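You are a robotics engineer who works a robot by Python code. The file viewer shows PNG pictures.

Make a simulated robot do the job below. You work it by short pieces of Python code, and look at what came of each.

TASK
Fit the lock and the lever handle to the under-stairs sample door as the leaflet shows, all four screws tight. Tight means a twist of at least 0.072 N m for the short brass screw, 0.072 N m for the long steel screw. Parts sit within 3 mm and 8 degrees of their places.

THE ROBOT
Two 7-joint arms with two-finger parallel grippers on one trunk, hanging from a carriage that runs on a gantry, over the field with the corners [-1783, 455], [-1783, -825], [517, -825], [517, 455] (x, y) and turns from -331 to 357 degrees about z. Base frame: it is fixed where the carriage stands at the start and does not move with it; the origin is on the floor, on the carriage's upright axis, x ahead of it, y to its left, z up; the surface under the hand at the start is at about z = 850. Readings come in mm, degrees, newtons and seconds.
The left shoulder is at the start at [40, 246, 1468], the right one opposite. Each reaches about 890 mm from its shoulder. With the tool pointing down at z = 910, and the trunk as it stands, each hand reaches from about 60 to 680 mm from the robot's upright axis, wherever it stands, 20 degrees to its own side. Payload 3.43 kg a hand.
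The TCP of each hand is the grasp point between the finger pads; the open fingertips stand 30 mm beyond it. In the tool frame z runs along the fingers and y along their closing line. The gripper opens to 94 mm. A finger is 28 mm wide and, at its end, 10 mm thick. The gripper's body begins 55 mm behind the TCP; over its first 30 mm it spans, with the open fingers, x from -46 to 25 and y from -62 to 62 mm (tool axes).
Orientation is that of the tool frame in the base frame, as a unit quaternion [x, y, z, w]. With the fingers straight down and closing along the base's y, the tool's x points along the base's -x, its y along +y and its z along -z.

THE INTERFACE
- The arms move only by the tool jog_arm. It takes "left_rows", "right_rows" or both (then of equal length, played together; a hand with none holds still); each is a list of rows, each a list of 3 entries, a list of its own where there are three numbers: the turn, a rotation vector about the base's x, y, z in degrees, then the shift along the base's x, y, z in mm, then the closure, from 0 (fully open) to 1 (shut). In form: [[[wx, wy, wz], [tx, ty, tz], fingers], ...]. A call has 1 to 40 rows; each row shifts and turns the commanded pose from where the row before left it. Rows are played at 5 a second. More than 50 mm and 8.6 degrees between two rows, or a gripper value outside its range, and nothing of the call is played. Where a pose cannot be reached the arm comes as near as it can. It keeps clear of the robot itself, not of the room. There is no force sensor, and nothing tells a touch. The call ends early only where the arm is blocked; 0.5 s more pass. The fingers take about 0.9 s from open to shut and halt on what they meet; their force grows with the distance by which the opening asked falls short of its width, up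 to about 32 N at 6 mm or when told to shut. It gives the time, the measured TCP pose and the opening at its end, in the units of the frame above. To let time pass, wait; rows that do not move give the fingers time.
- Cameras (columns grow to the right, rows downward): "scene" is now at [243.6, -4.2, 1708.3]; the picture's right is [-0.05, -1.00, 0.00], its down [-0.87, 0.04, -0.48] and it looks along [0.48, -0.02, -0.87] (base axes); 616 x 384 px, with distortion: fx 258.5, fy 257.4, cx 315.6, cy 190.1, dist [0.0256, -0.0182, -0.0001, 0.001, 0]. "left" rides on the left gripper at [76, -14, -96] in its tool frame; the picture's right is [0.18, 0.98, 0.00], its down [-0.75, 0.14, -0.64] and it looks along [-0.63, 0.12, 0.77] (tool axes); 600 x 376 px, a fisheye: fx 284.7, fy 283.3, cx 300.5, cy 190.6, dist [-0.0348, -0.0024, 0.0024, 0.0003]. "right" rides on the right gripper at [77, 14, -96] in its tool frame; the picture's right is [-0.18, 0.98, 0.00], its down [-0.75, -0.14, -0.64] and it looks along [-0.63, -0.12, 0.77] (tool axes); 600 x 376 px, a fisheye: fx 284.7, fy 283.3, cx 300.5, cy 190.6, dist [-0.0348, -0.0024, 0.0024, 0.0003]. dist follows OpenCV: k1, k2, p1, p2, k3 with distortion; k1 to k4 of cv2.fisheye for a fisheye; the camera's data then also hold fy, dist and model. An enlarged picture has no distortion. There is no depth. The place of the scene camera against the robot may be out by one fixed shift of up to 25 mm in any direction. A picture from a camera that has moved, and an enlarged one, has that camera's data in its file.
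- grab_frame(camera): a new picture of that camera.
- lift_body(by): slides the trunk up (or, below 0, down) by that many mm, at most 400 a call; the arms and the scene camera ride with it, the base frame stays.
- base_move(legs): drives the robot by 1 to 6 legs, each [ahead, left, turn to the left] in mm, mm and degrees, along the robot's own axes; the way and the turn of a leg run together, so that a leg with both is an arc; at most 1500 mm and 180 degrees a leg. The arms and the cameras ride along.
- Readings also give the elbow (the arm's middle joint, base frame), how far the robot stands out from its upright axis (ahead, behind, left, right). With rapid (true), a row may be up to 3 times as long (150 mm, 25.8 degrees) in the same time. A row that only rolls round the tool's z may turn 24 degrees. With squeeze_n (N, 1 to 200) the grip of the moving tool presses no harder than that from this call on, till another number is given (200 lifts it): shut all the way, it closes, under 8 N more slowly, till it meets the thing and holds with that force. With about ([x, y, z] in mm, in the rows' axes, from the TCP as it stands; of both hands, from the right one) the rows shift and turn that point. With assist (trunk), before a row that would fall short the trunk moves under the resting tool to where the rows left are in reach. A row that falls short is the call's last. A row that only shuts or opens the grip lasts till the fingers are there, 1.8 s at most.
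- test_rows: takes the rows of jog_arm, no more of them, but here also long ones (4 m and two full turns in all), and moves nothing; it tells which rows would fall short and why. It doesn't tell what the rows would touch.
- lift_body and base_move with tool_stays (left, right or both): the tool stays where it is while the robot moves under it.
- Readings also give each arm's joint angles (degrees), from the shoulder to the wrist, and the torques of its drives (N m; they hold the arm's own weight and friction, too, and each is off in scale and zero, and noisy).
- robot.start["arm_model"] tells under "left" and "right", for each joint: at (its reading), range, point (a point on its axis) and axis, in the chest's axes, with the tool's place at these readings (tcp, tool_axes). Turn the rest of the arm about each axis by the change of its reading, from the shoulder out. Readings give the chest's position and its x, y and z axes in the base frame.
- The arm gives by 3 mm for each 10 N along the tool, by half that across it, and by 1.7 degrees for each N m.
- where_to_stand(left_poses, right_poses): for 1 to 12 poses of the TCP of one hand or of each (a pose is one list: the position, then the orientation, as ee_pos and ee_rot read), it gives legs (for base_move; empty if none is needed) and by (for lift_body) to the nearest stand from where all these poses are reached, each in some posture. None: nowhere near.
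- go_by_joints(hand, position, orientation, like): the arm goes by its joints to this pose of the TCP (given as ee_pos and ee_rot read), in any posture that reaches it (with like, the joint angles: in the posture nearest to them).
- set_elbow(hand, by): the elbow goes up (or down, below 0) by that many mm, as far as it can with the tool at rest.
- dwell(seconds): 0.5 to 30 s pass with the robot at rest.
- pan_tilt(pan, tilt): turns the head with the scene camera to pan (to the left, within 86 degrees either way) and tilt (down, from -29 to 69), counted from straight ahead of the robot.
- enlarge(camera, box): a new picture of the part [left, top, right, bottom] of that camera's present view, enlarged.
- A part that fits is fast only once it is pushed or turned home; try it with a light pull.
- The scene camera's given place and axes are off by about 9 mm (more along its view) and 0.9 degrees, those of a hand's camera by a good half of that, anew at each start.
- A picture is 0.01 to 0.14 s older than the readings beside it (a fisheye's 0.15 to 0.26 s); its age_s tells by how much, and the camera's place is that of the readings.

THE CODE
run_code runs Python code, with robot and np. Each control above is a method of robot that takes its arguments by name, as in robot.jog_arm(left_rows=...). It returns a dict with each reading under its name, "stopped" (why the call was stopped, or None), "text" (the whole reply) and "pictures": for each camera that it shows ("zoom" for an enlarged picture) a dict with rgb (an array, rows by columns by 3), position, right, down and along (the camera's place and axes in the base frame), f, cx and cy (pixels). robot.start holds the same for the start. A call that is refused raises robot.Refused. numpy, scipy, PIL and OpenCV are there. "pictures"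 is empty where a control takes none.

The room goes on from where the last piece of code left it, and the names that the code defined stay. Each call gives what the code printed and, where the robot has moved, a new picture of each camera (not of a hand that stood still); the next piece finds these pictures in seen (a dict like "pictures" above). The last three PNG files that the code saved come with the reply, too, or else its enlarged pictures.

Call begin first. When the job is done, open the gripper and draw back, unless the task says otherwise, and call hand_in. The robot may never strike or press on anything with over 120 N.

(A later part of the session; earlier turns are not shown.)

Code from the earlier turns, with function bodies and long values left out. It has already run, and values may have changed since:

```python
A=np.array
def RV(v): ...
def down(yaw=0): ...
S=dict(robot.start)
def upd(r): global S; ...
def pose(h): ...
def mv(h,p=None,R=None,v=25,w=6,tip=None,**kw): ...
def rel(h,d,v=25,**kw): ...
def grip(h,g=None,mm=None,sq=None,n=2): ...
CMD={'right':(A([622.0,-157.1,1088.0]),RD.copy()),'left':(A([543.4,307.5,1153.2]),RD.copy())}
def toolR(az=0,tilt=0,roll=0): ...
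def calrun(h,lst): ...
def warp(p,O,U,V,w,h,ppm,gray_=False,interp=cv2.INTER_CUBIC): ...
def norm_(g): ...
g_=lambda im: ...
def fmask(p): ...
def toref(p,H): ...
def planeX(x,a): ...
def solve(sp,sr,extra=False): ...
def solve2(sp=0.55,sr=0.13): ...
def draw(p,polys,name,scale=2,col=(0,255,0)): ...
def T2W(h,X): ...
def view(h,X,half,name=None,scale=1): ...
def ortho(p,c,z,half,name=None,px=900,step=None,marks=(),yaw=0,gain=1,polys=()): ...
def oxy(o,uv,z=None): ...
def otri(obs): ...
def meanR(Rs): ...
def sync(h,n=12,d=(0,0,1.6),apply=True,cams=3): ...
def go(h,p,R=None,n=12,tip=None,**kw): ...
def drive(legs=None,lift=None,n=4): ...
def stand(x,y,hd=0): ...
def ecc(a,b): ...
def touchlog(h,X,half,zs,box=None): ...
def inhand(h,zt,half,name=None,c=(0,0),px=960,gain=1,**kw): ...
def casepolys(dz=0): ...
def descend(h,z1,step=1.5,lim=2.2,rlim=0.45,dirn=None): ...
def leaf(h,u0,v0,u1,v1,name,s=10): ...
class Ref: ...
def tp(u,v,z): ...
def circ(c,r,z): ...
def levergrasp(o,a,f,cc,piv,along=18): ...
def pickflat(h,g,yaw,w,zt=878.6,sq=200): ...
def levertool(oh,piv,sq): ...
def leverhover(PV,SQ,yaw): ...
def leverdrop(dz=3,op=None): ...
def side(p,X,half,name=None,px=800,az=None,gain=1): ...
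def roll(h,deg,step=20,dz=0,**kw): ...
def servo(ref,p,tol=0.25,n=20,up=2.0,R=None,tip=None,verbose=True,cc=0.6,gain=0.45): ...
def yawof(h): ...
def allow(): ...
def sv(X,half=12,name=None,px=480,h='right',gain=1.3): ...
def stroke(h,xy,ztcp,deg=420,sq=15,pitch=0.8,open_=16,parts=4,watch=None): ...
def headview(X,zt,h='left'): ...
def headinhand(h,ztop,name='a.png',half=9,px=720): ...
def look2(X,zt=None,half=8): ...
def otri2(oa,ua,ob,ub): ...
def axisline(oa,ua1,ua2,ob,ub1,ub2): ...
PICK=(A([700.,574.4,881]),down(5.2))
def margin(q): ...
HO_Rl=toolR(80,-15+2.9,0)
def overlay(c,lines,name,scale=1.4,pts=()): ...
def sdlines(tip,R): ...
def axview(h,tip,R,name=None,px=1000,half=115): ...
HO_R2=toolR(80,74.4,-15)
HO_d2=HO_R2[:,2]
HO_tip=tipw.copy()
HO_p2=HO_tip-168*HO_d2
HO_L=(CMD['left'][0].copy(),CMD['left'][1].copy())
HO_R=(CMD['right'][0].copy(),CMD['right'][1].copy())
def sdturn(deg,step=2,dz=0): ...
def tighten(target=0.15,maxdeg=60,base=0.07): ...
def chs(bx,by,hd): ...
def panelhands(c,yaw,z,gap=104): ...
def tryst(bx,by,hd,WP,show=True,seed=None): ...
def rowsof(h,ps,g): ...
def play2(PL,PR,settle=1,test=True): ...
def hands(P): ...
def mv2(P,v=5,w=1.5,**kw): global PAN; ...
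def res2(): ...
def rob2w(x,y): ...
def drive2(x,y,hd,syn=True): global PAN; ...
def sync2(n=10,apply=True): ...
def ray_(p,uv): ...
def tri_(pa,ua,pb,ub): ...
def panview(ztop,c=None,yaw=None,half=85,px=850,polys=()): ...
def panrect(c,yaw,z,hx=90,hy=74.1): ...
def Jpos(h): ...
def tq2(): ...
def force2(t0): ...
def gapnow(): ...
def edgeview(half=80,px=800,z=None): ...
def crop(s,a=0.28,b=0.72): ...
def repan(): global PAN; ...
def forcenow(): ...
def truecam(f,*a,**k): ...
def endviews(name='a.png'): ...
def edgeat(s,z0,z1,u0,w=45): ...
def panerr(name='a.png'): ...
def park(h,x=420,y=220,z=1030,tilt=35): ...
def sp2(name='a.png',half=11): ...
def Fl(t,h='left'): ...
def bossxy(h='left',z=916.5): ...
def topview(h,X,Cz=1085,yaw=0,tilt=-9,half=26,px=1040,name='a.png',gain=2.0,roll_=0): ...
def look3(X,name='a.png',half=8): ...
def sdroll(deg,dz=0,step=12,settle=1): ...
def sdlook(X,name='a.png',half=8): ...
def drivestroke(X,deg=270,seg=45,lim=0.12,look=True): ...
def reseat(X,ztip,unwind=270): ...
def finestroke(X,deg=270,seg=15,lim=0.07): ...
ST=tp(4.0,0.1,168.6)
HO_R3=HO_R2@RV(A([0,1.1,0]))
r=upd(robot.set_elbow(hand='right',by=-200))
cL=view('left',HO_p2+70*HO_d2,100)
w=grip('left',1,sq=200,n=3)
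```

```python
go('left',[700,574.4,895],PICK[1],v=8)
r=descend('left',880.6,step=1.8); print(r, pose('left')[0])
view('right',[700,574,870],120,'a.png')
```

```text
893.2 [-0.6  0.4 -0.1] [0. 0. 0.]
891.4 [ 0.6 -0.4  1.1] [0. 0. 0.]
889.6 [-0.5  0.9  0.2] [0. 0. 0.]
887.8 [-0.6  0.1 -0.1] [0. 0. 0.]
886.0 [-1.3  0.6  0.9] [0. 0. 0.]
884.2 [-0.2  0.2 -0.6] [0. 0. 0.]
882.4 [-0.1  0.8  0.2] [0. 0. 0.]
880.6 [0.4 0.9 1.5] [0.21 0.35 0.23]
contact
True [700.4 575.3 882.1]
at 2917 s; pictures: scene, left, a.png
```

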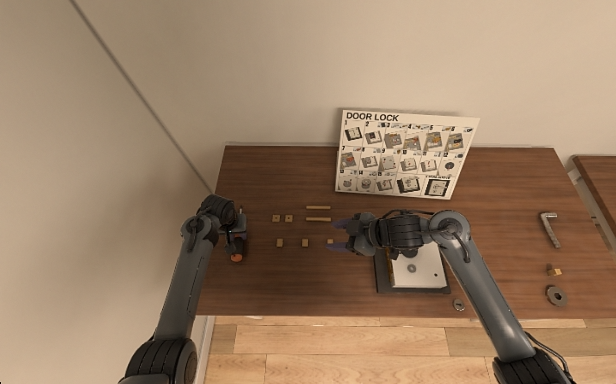

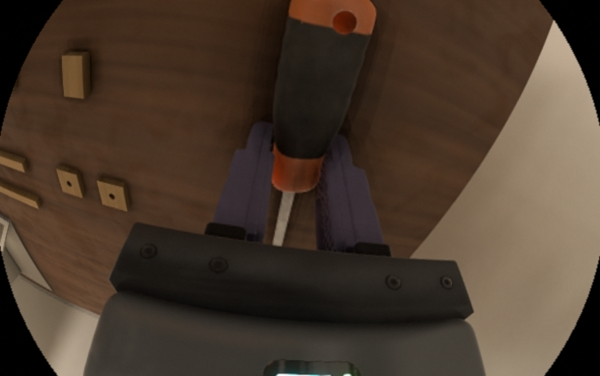

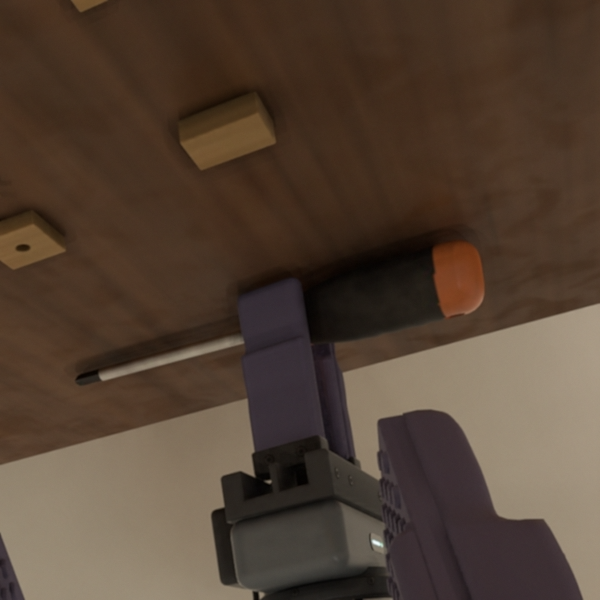

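```python
grip('left',mm=32,n=3); grip('left',mm=46,n=3); rel('left',[0,0,15],v=4); rel('left',[0,0,80],v=15)
robot.dwell(seconds=1.0)
view('right',[700,574,870],120,'a.png')
```

```text
at 2924 s; pictures: scene, left, a.png
```

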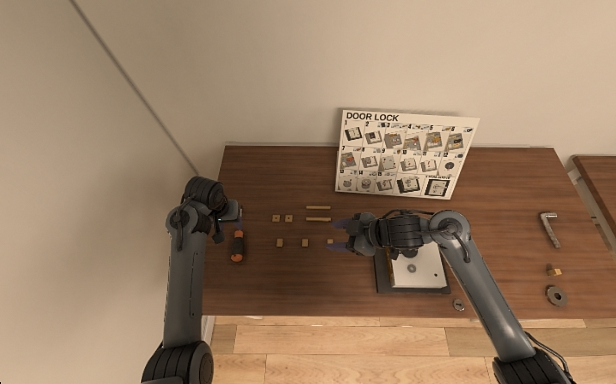

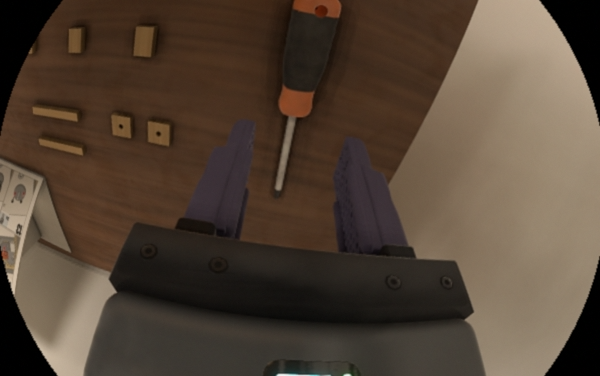

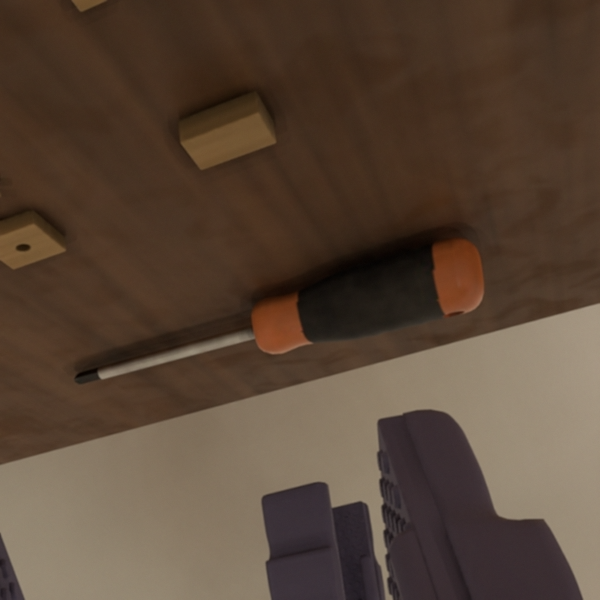

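```python
mv('left',[620,510,1020],toolR(0,35,0),v=25); mv('right',[620,110,1020],toolR(0,35,0),v=25)
print(S.keys())
print({k:S[k] for k in S if 'base' in k or 'chest' in k})
```

```text
dict_keys(['stopped', 'text', 'time', 'left_ee_pos', 'left_ee_rot', 'left_opening', 'left_joint angles', 'left_joint torques', 'left_elbow', 'right_ee_pos', 'right_ee_rot', 'right_opening', 'right_joint angles', 'right_joint torques', 'right_elbow', 'trunk travel left (down, up)', 'robot x, y, heading', 'stands out', 'chest position', 'chest axes', 'head pan, tilt', 'pictures', 'arm_model', "right joints allow a turn about the tool's z of", "left joints allow a turn about the tool's z of", 'left hand out of reach, approached as far as the arm can', 'cut short', 'right hand out of reach, approached as far as the arm can'])
{'chest position': [189.8, 306.7, 1465.2], 'chest axes': [[1.0, 0.0068, 0.0], [-0.0068, 1.0, 0.0], [0.0, 0.0, 1.0]]}
at 2929 s; pictures: scene, right, left
```

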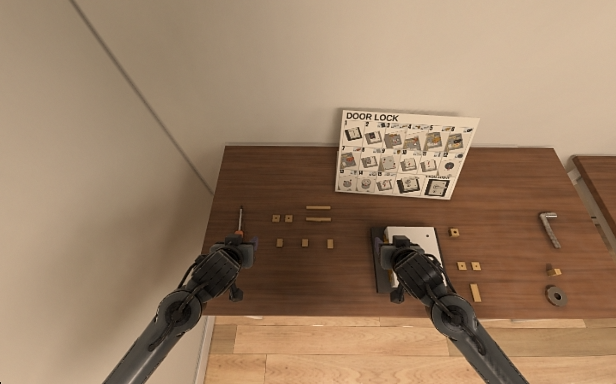

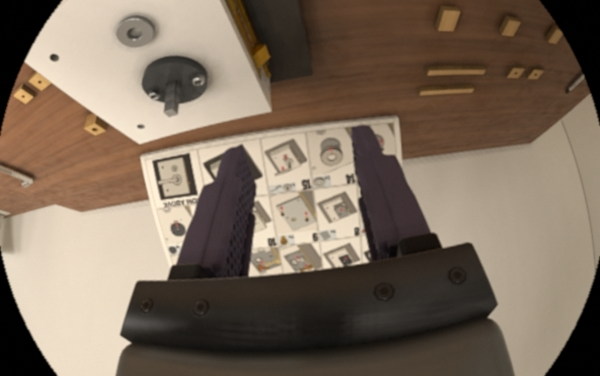

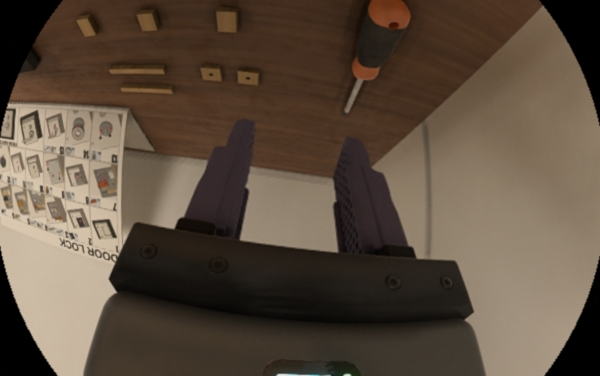

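```python
stand(120,-80)
print(S['robot x, y, heading'], pose('left')[0], pose('right')[0])
view('scene',[900,-20,905],190,'a.png',scale=2)
view('right',[900,-120,905],90,'b.png',scale=1.5)
view('left',[900,60,905],110,'c.png',scale=1.5)
```

```text
drive None [120.8, -83.2, 0.5] [117.7, -80.7, 1466.8] []
[120.7, -83.7, 0.5] [ 549.1  123.9 1019.2] [ 552.7 -275.  1020. ]
Traceback (most recent call last):
  File "code240", line 3, in <module>
    view('scene',[900,-20,905],190,'a.png',scale=2)
    ~~~~^^^^^^^^^^^^^^^^^^^^^^^^^^^^^^^^^^^^^^^^^^^
  File "code23", line 4, in view
    p=attach(dict(RAW[h]),h); X=A(X,float); uv=proj(p,X)[0]; d=np.linalg.norm(X-p['C'])
                  ~~~^^^
KeyError: 'scene'
at 2937 s; pictures: scene, right, left
```

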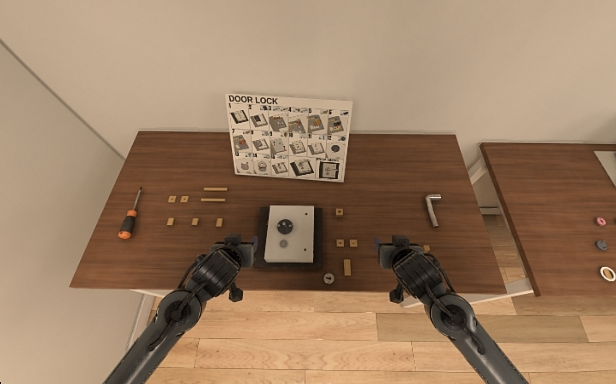

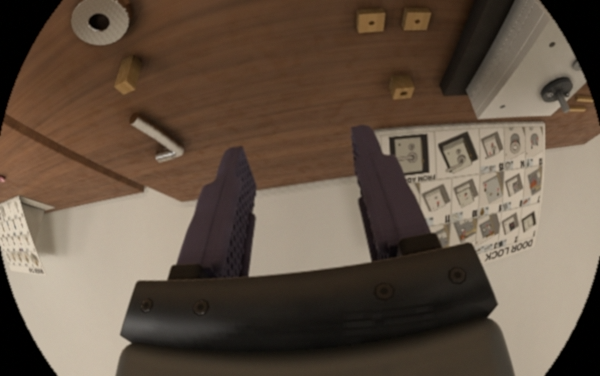

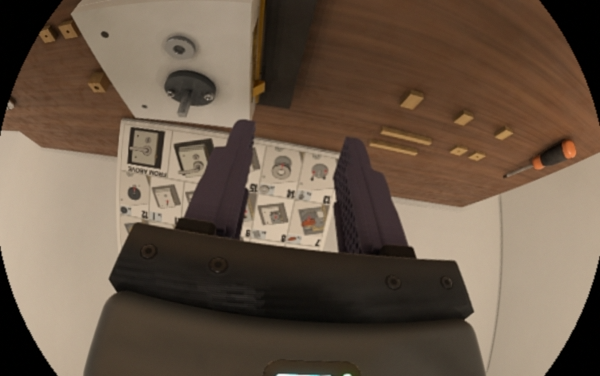

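```python
mv('left',[740,90,1030],toolR(-10,35,0),v=25)
view('left',[905,110,905],70,'a.png',scale=1.5)
mv('left',[740,-20,1030],toolR(-20,35,0),v=25)
view('left',[905,-10,905],70,'b.png',scale=1.5)
view('left',[905,-130,905],70,'c.png',scale=1.5)
```

```text
at 2940 s; pictures: scene, left, a.png, b.png, c.png
```

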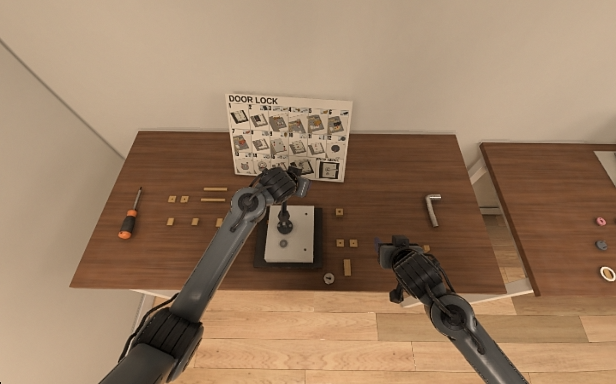

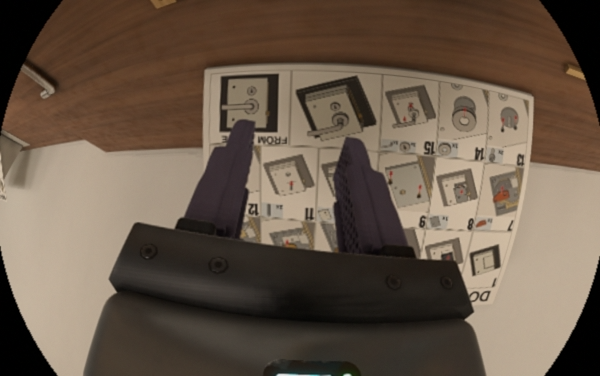

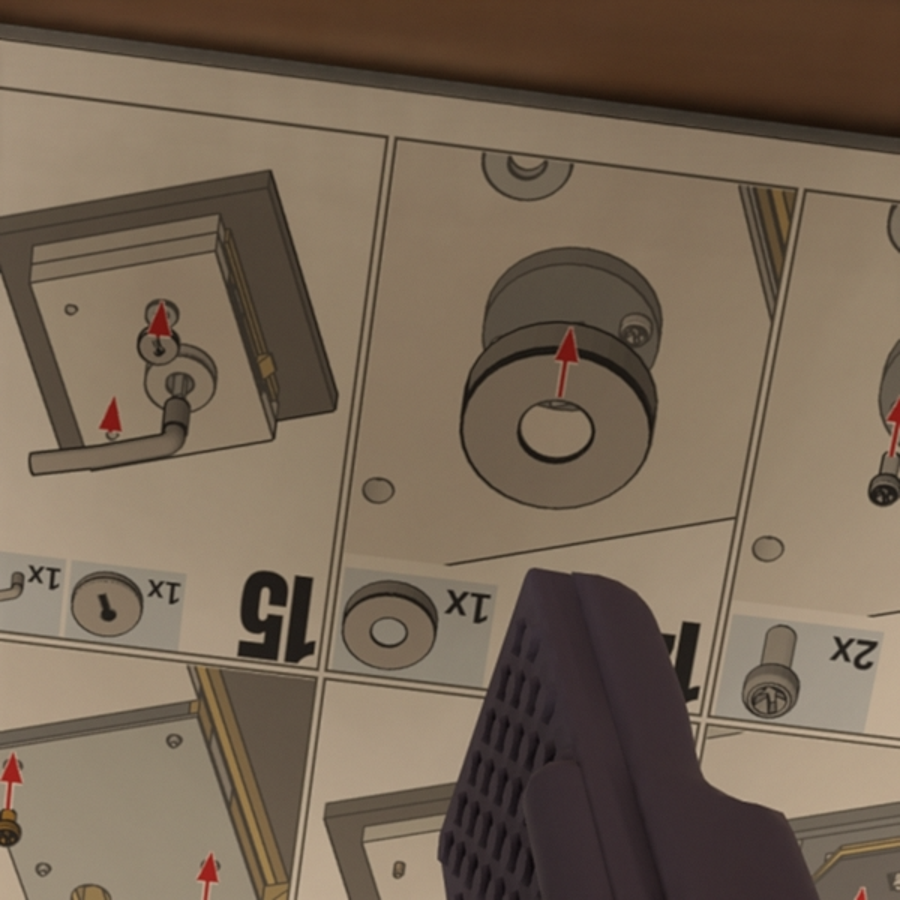

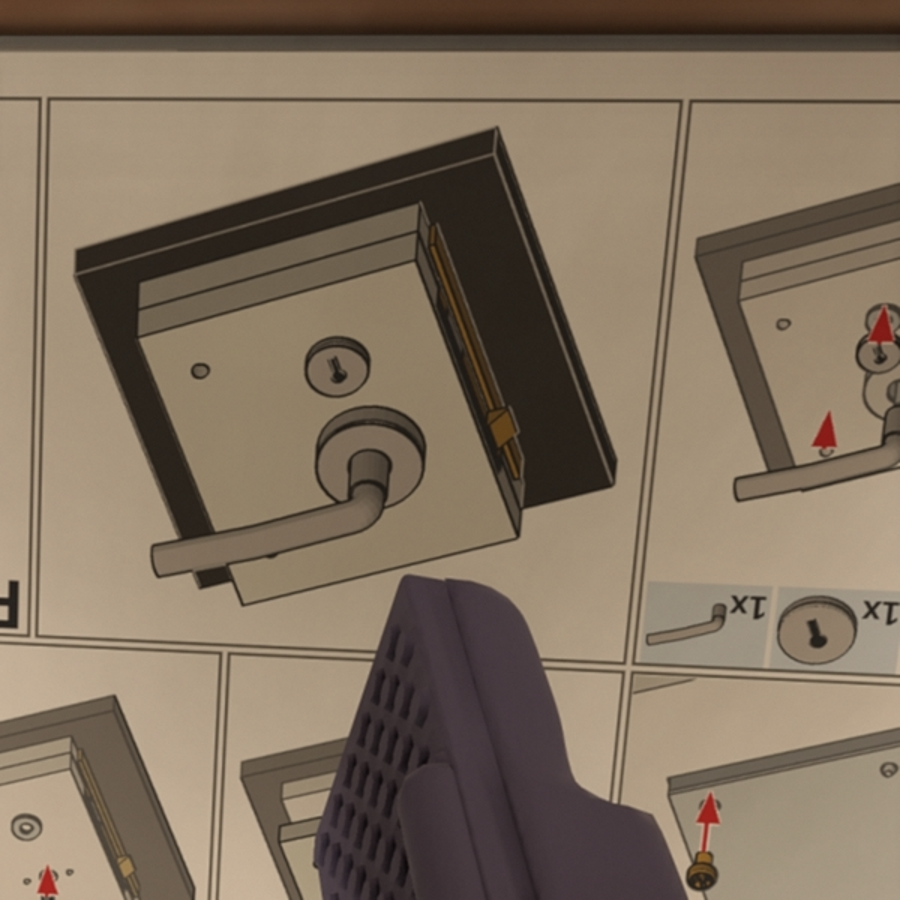

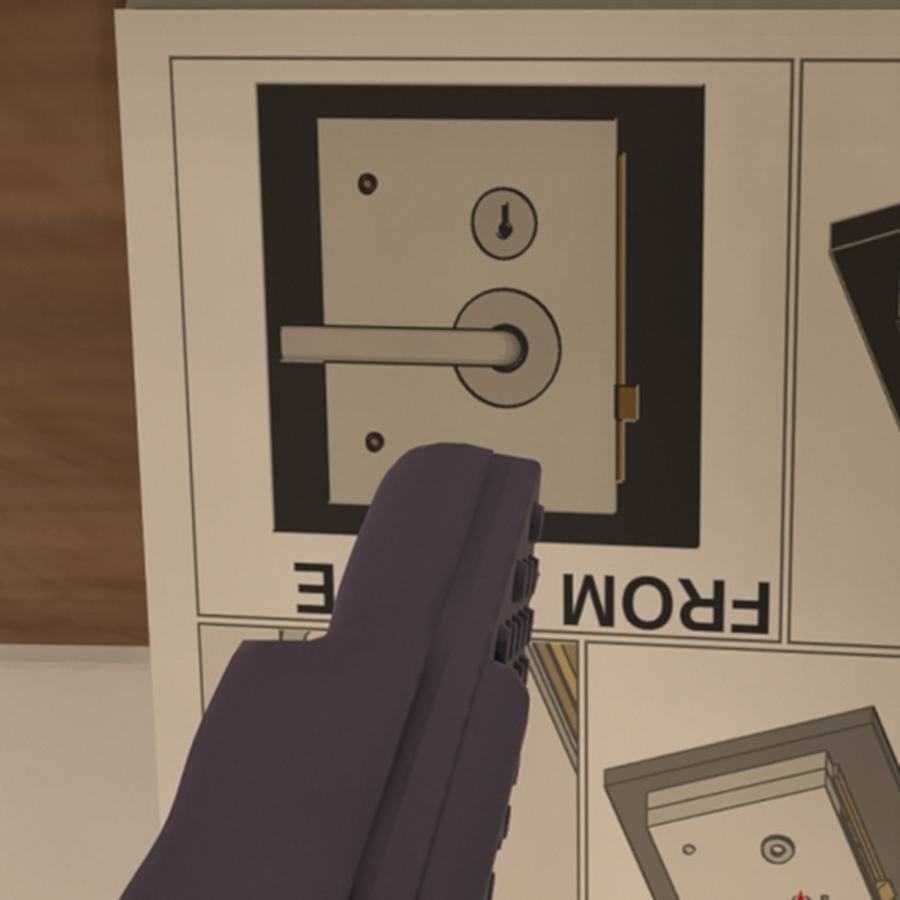

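```python
mv('left',[549,124,1030],toolR(0,35,0),v=25)
stand(40,-150)
grip('right',mm=80,n=2)
go('right',[540,-426,960],down(0),v=25)
p=view('right',[521,-426,856],50)
oa=ortho(p,[521,-426],860,45,'a.png',gain=1.5)
mv('left',[500,-200,990],toolR(-80,45,0),v=25)
sync('left')
sv([521,-426,856],half=45,name='b.png',px=900,h='left')
```

```text
drive None [38.2, -149.4, 0.6] [37.5, -145.6, 1467.3] []
at 2970 s; pictures: scene, right, left, a.png, b.png
```

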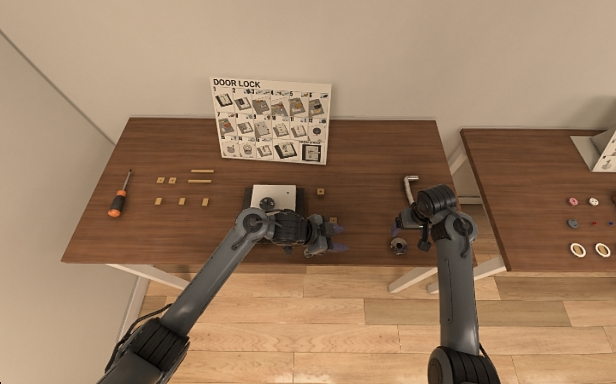

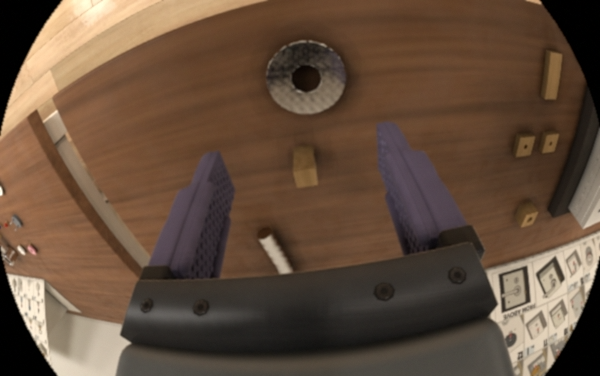

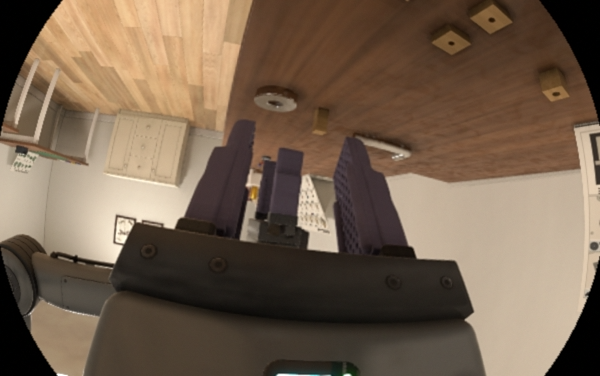

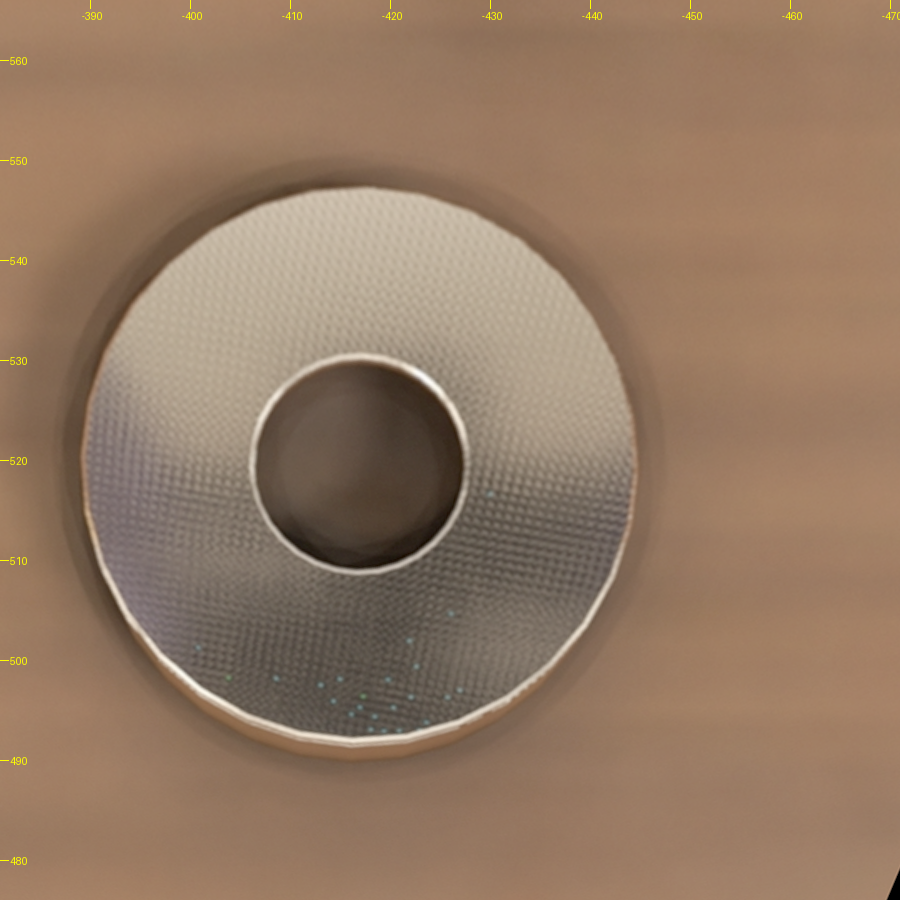

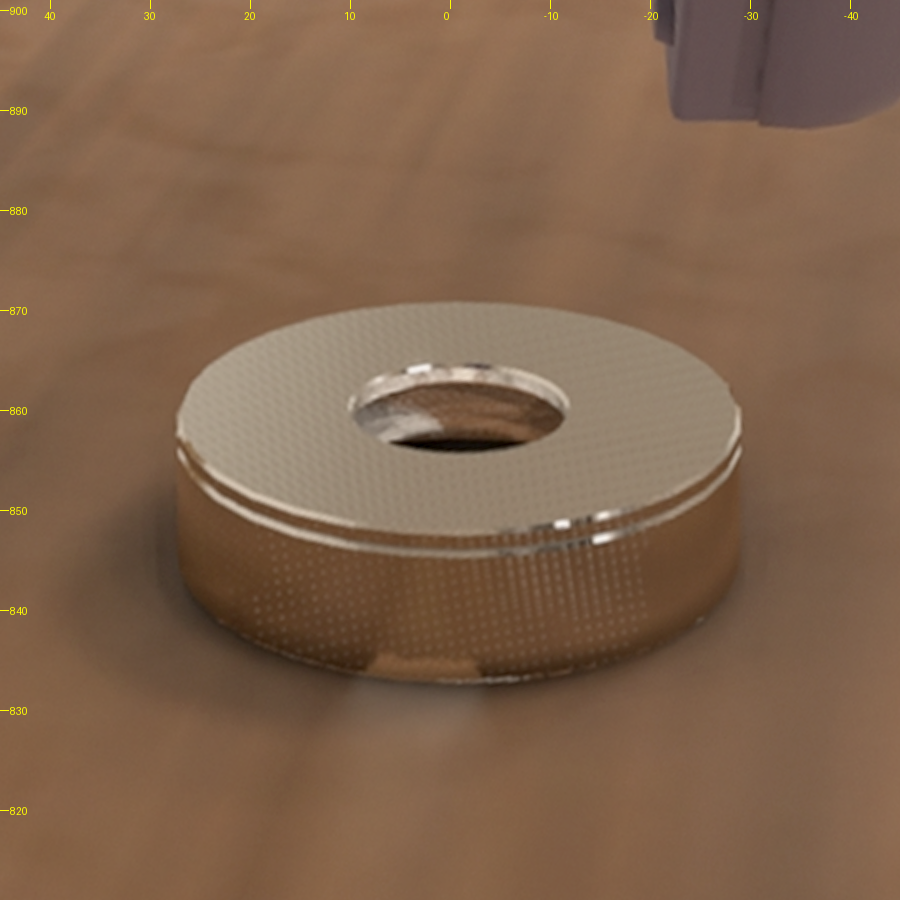

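```python
grip('right',mm=68,n=2)
go('right',[518.6,-416.8,905],down(0),v=15)
p=view('right',[518.6,-416.8,860],50)
oa=ortho(p,[518.6,-416.8],864,45,'a.png',gain=1.5,polys=[circ([518.6,-416.8],27,864)])
go('right',[518.6,-416.8,881.5],down(0),v=8)
sv([518.6,-416.8,860],half=45,name='b.png',px=900,h='left')
print(pose('right'))
```

```text
(array([ 518.4, -416.5,  882.1]), array([[-1.  , -0.01,  0.01],
       [-0.01,  1.  ,  0.  ],
       [-0.01,  0.  , -1.  ]]))
at 2989 s; pictures: scene, right, a.png, b.png
```

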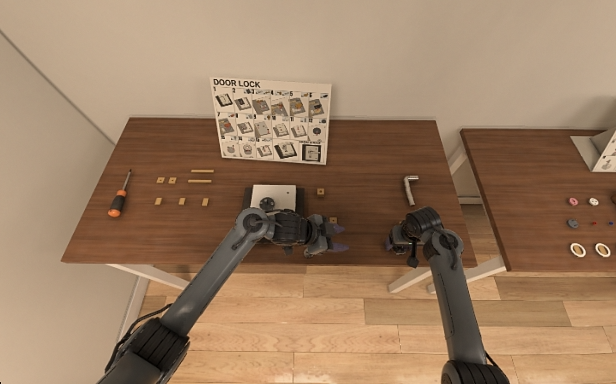

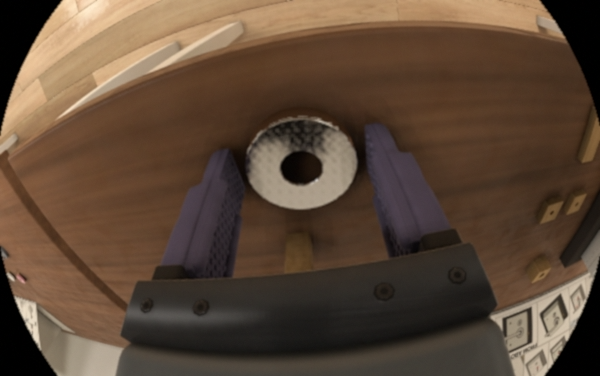

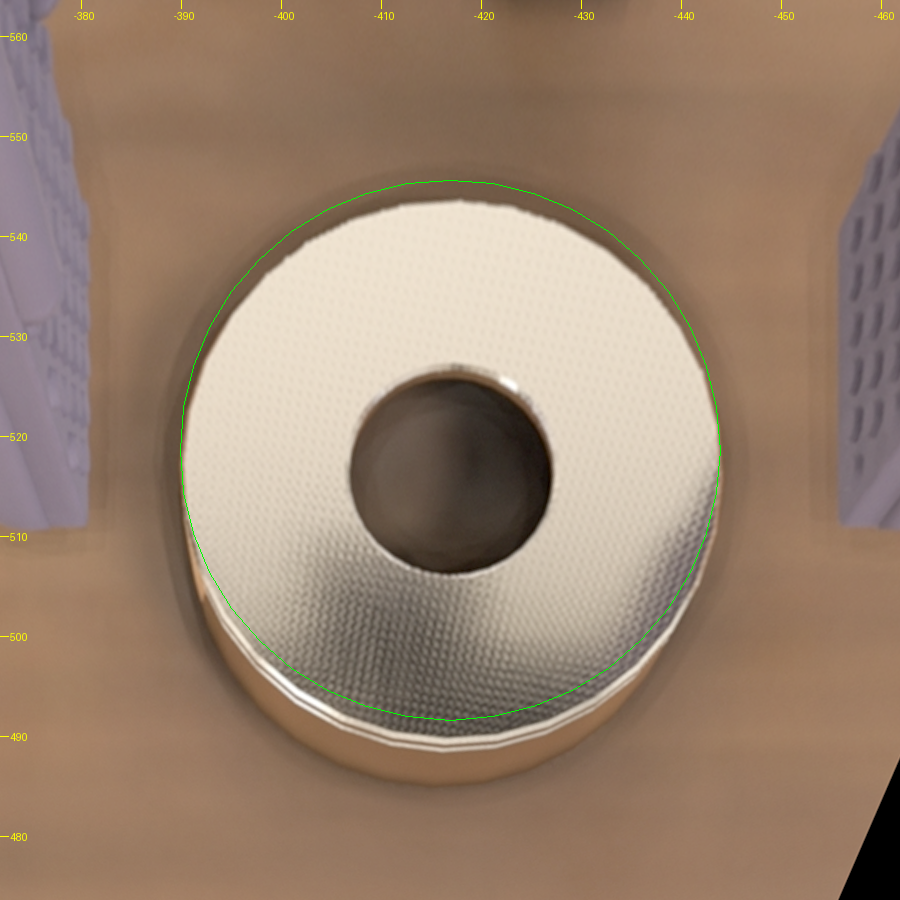

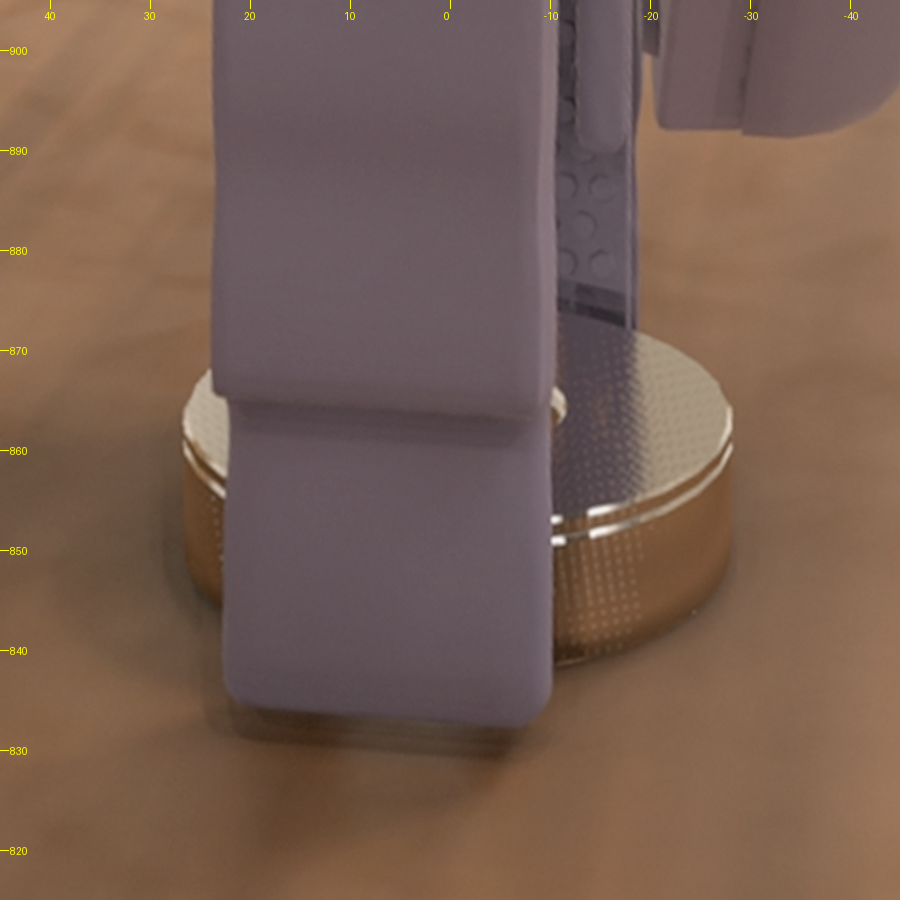

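```python
go('right',[517.0,-416.8,881.0],down(0),v=5)
grip('right',1,sq=10,n=4); w=grip('right',1,sq=200,n=3); print(w)
sync('right'); Pg=pose('right'); print(Pg)
rel('right',[0,0,10],v=4); rel('right',[0,0,40],v=12)
sync('right'); print(pose('right'))
inhand('right',17,40,'a.png',gain=1.3)
sv(T2W('right',[0,0,24]),half=45,name='b.png',px=900,h='left')
```

```text
53.0
(array([ 516.6, -415.7,  881.6]), array([[-1.,  0., -0.],
       [ 0.,  1.,  0.],
       [ 0.,  0., -1.]]))
(array([ 517.7, -417.7,  930.6]), array([[-1.,  0., -0.],
       [ 0.,  1.,  0.],
       [ 0.,  0., -1.]]))
Traceback (most recent call last):
  File "code244", line 7, in <module>
    sv(T2W('right',[0,0,24]),half=45,name='b.png',px=900,h='left')
    ~~^^^^^^^^^^^^^^^^^^^^^^^^^^^^^^^^^^^^^^^^^^^^^^^^^^^^^^^^^^^^
  File "code98", line 6, in sv
    c=view(h,X,half*1.3); return side(c,X,half,name,px,gain=gain)
                                 ~~~~^^^^^^^^^^^^^^^^^^^^^^^^^^^^
  File "code92", line 4, in side
    X=A(X,float); C=cpose(p)[0]; d=X-C; d[2]=0; d=unit(d) if az is None else Rz(az)@[1,0,0]
                                        ~^^^
IndexError: index 2 is out of bounds for axis 0 with size 1
at 3015 s; pictures: scene, right, a.png
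```

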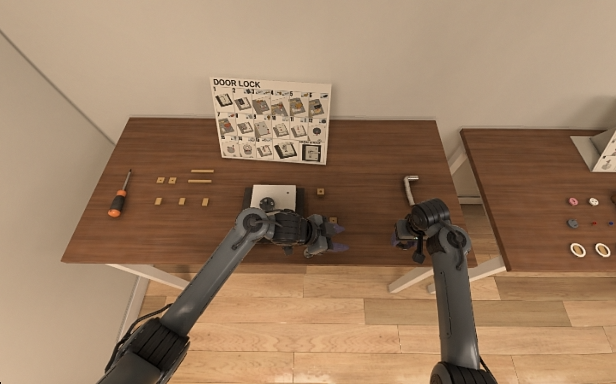

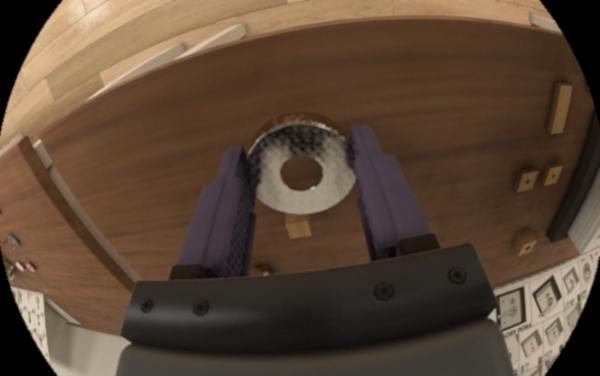

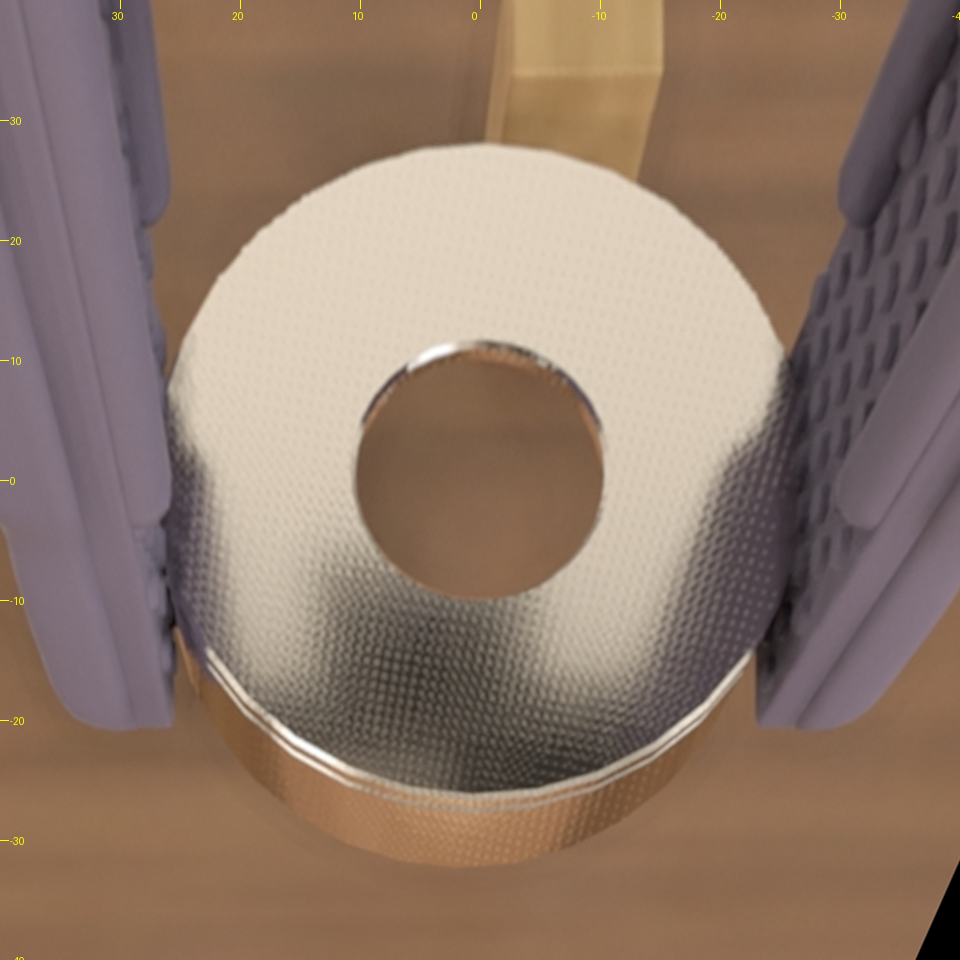

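```python
mv('right',[530,-400,1000],down(0),v=20)
mv('left',[470,60,1040],toolR(0,35,0),v=25)
stand(110,130)
go('right',[639.6,26.3,990],down(0),v=20)
mv('left',[560,160,1000],toolR(-50,45,0),v=25); go('left',[540,150,968],toolR(-45,45,0),v=15)
sv([640.5,26.3,935],half=45,name='b.png',px=900,h='left')
p=view('right',[640.5,26.3,920],50)
oa=ortho(p,[640.5,26.3],920,45,'a.png',gain=1.5,polys=[circ([640.5,26.3],25,920)])
```

```text
drive None [109.6, 126.1, 0.4] [109.6, 126.2, 1467.1] []
at 3049 s; pictures: scene, right, left, b.png, a.png
```

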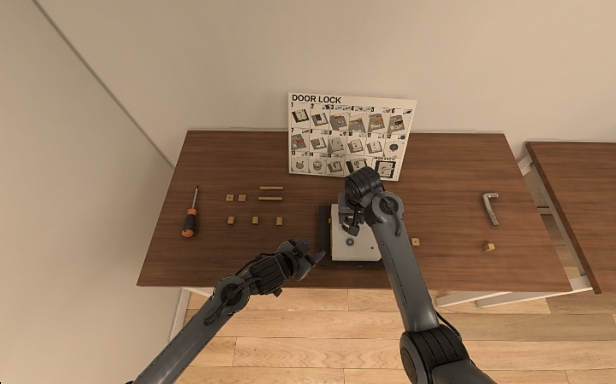

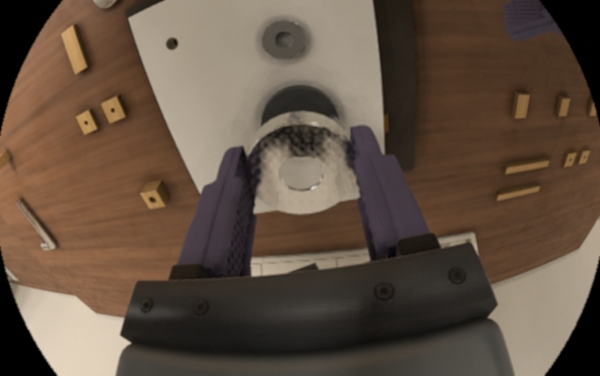

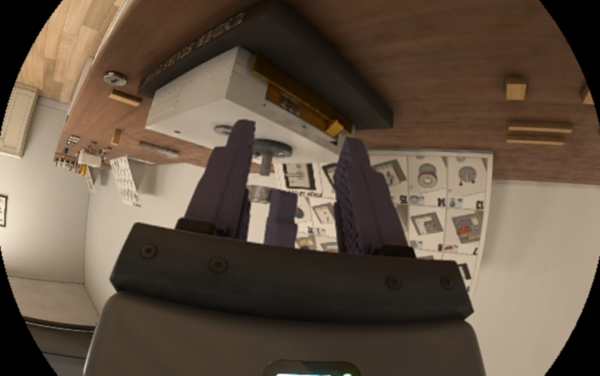

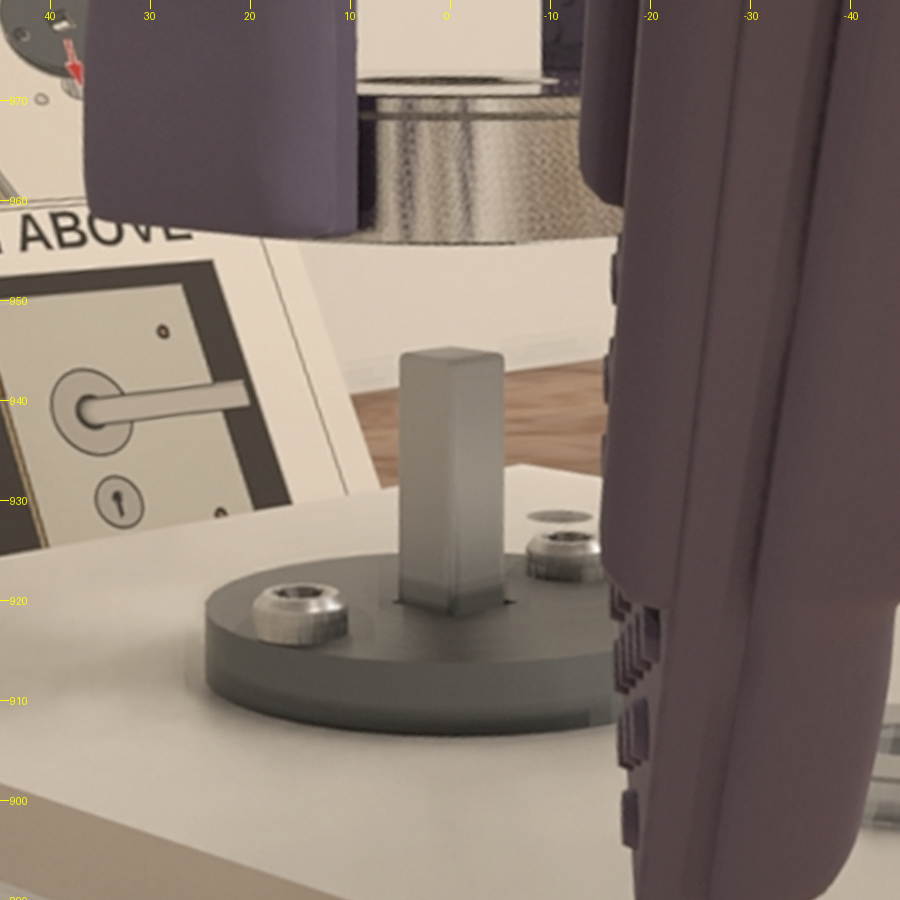

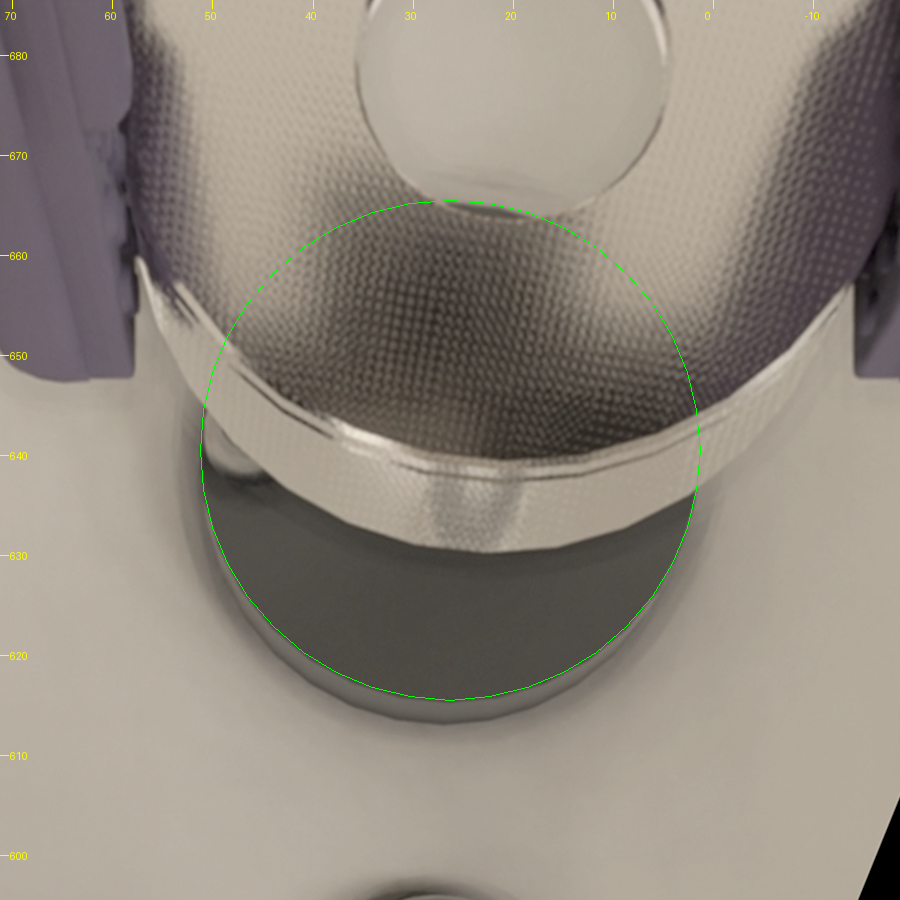

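```python
grip('left',0,n=2)
go('right',[639.6,26.3,970],down(0),v=8)
go('right',[639.6,26.3,957],down(0),v=5)
sv([640.5,26.3,925],half=36,name='b.png',px=1080,h='left')
p=view('right',[640.5,26.3,920],50)
oa=ortho(p,[640.5,26.3],920,40,'a.png',gain=1.5,polys=[circ([640.5,26.3],25,920)])
print(pose('right'))
```

```text
(array([639.2,  25.2, 956.4]), array([[-1.,  0., -0.],
       [ 0.,  1., -0.],
       [ 0., -0., -1.]]))
at 3068 s; pictures: scene, right, left, b.png, a.png
```

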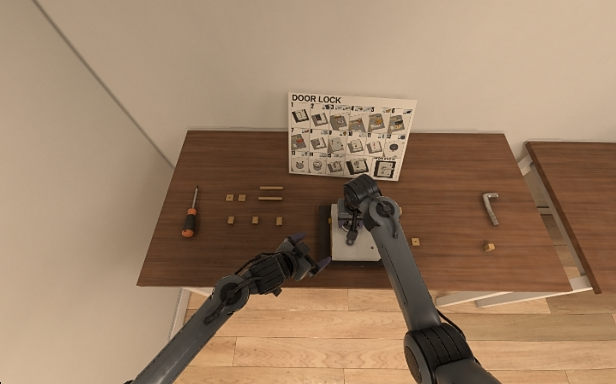

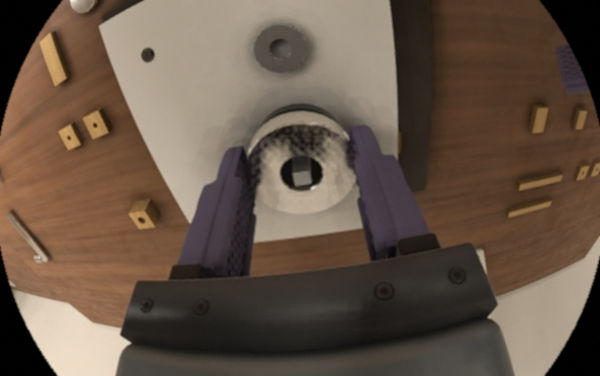

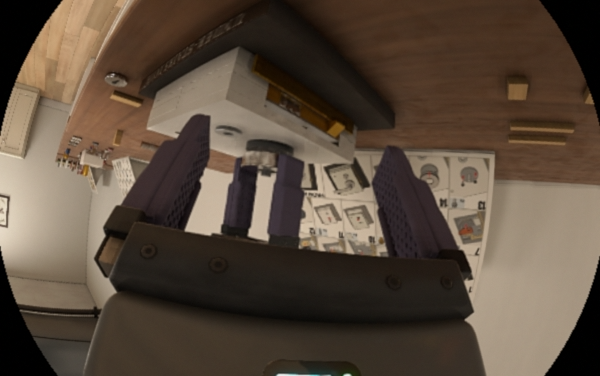

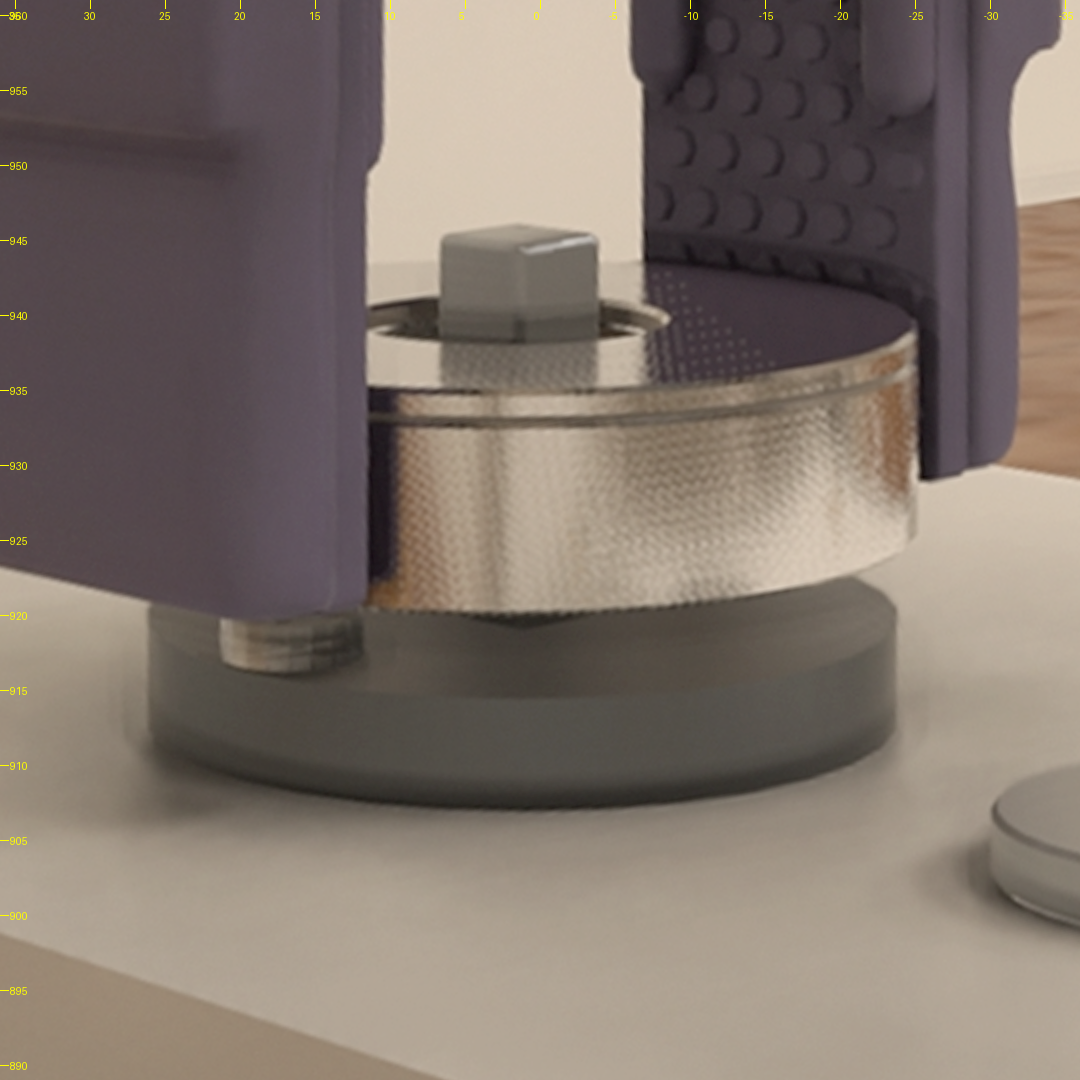

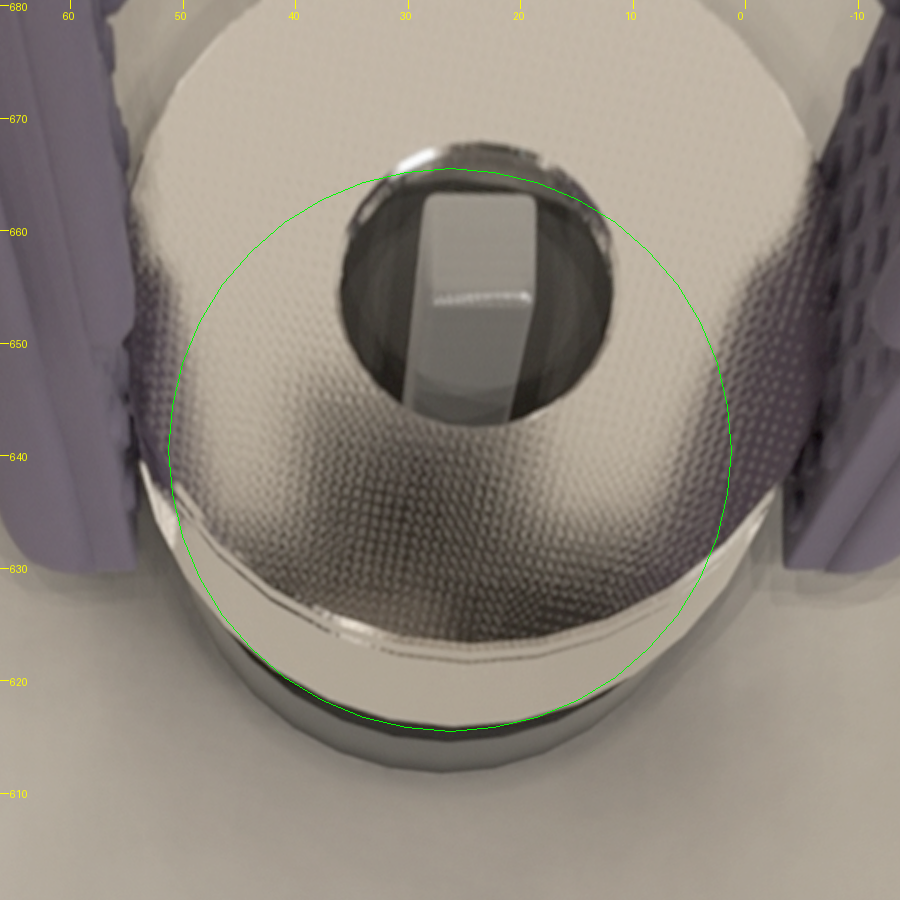

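```python
print(CMD['right'][0])
rel('right',[-1.0,0.3,0],v=2)
t0=tq2()
r=descend('right',946,step=1.3); print(r,pose('right')[0], Fl(t0,'right'))
sv([640.5,26.3,925],half=36,name='b.png',px=1080,h='left')
p=view('right',[640.5,26.3,920],50)
oa=ortho(p,[640.5,26.3],927,40,'a.png',gain=1.5)
```

```text
[639.6  26.3 957. ]
955.7 [ 0.7  0.7 -1.8] [0. 0. 0.]
954.4 [ 0.3  0.7 -0.7] [0. 0. 0.]
953.1 [0.4 0.7 0.6] [0. 0. 0.]
951.8 [-0.2  1.1  0.6] [0. 0. 0.]
950.5 [-0.1 -0.3  0.6] [0. 0. 0.]
949.2 [-0.1  0.1  0.9] [0. 0. 0.]
947.9 [-0.2  0.4 -0.5] [0. 0. 0.]
946.6 [-0.7  1.6 -0.4] [0. 0. 0.]
946.0 [-0.3  1.7  0. ] [0. 0. 0.]
False [638.3  28.3 946. ] [-0.3 -0.2  0.9]
at 3073 s; pictures: scene, right, b.png, a.png
```

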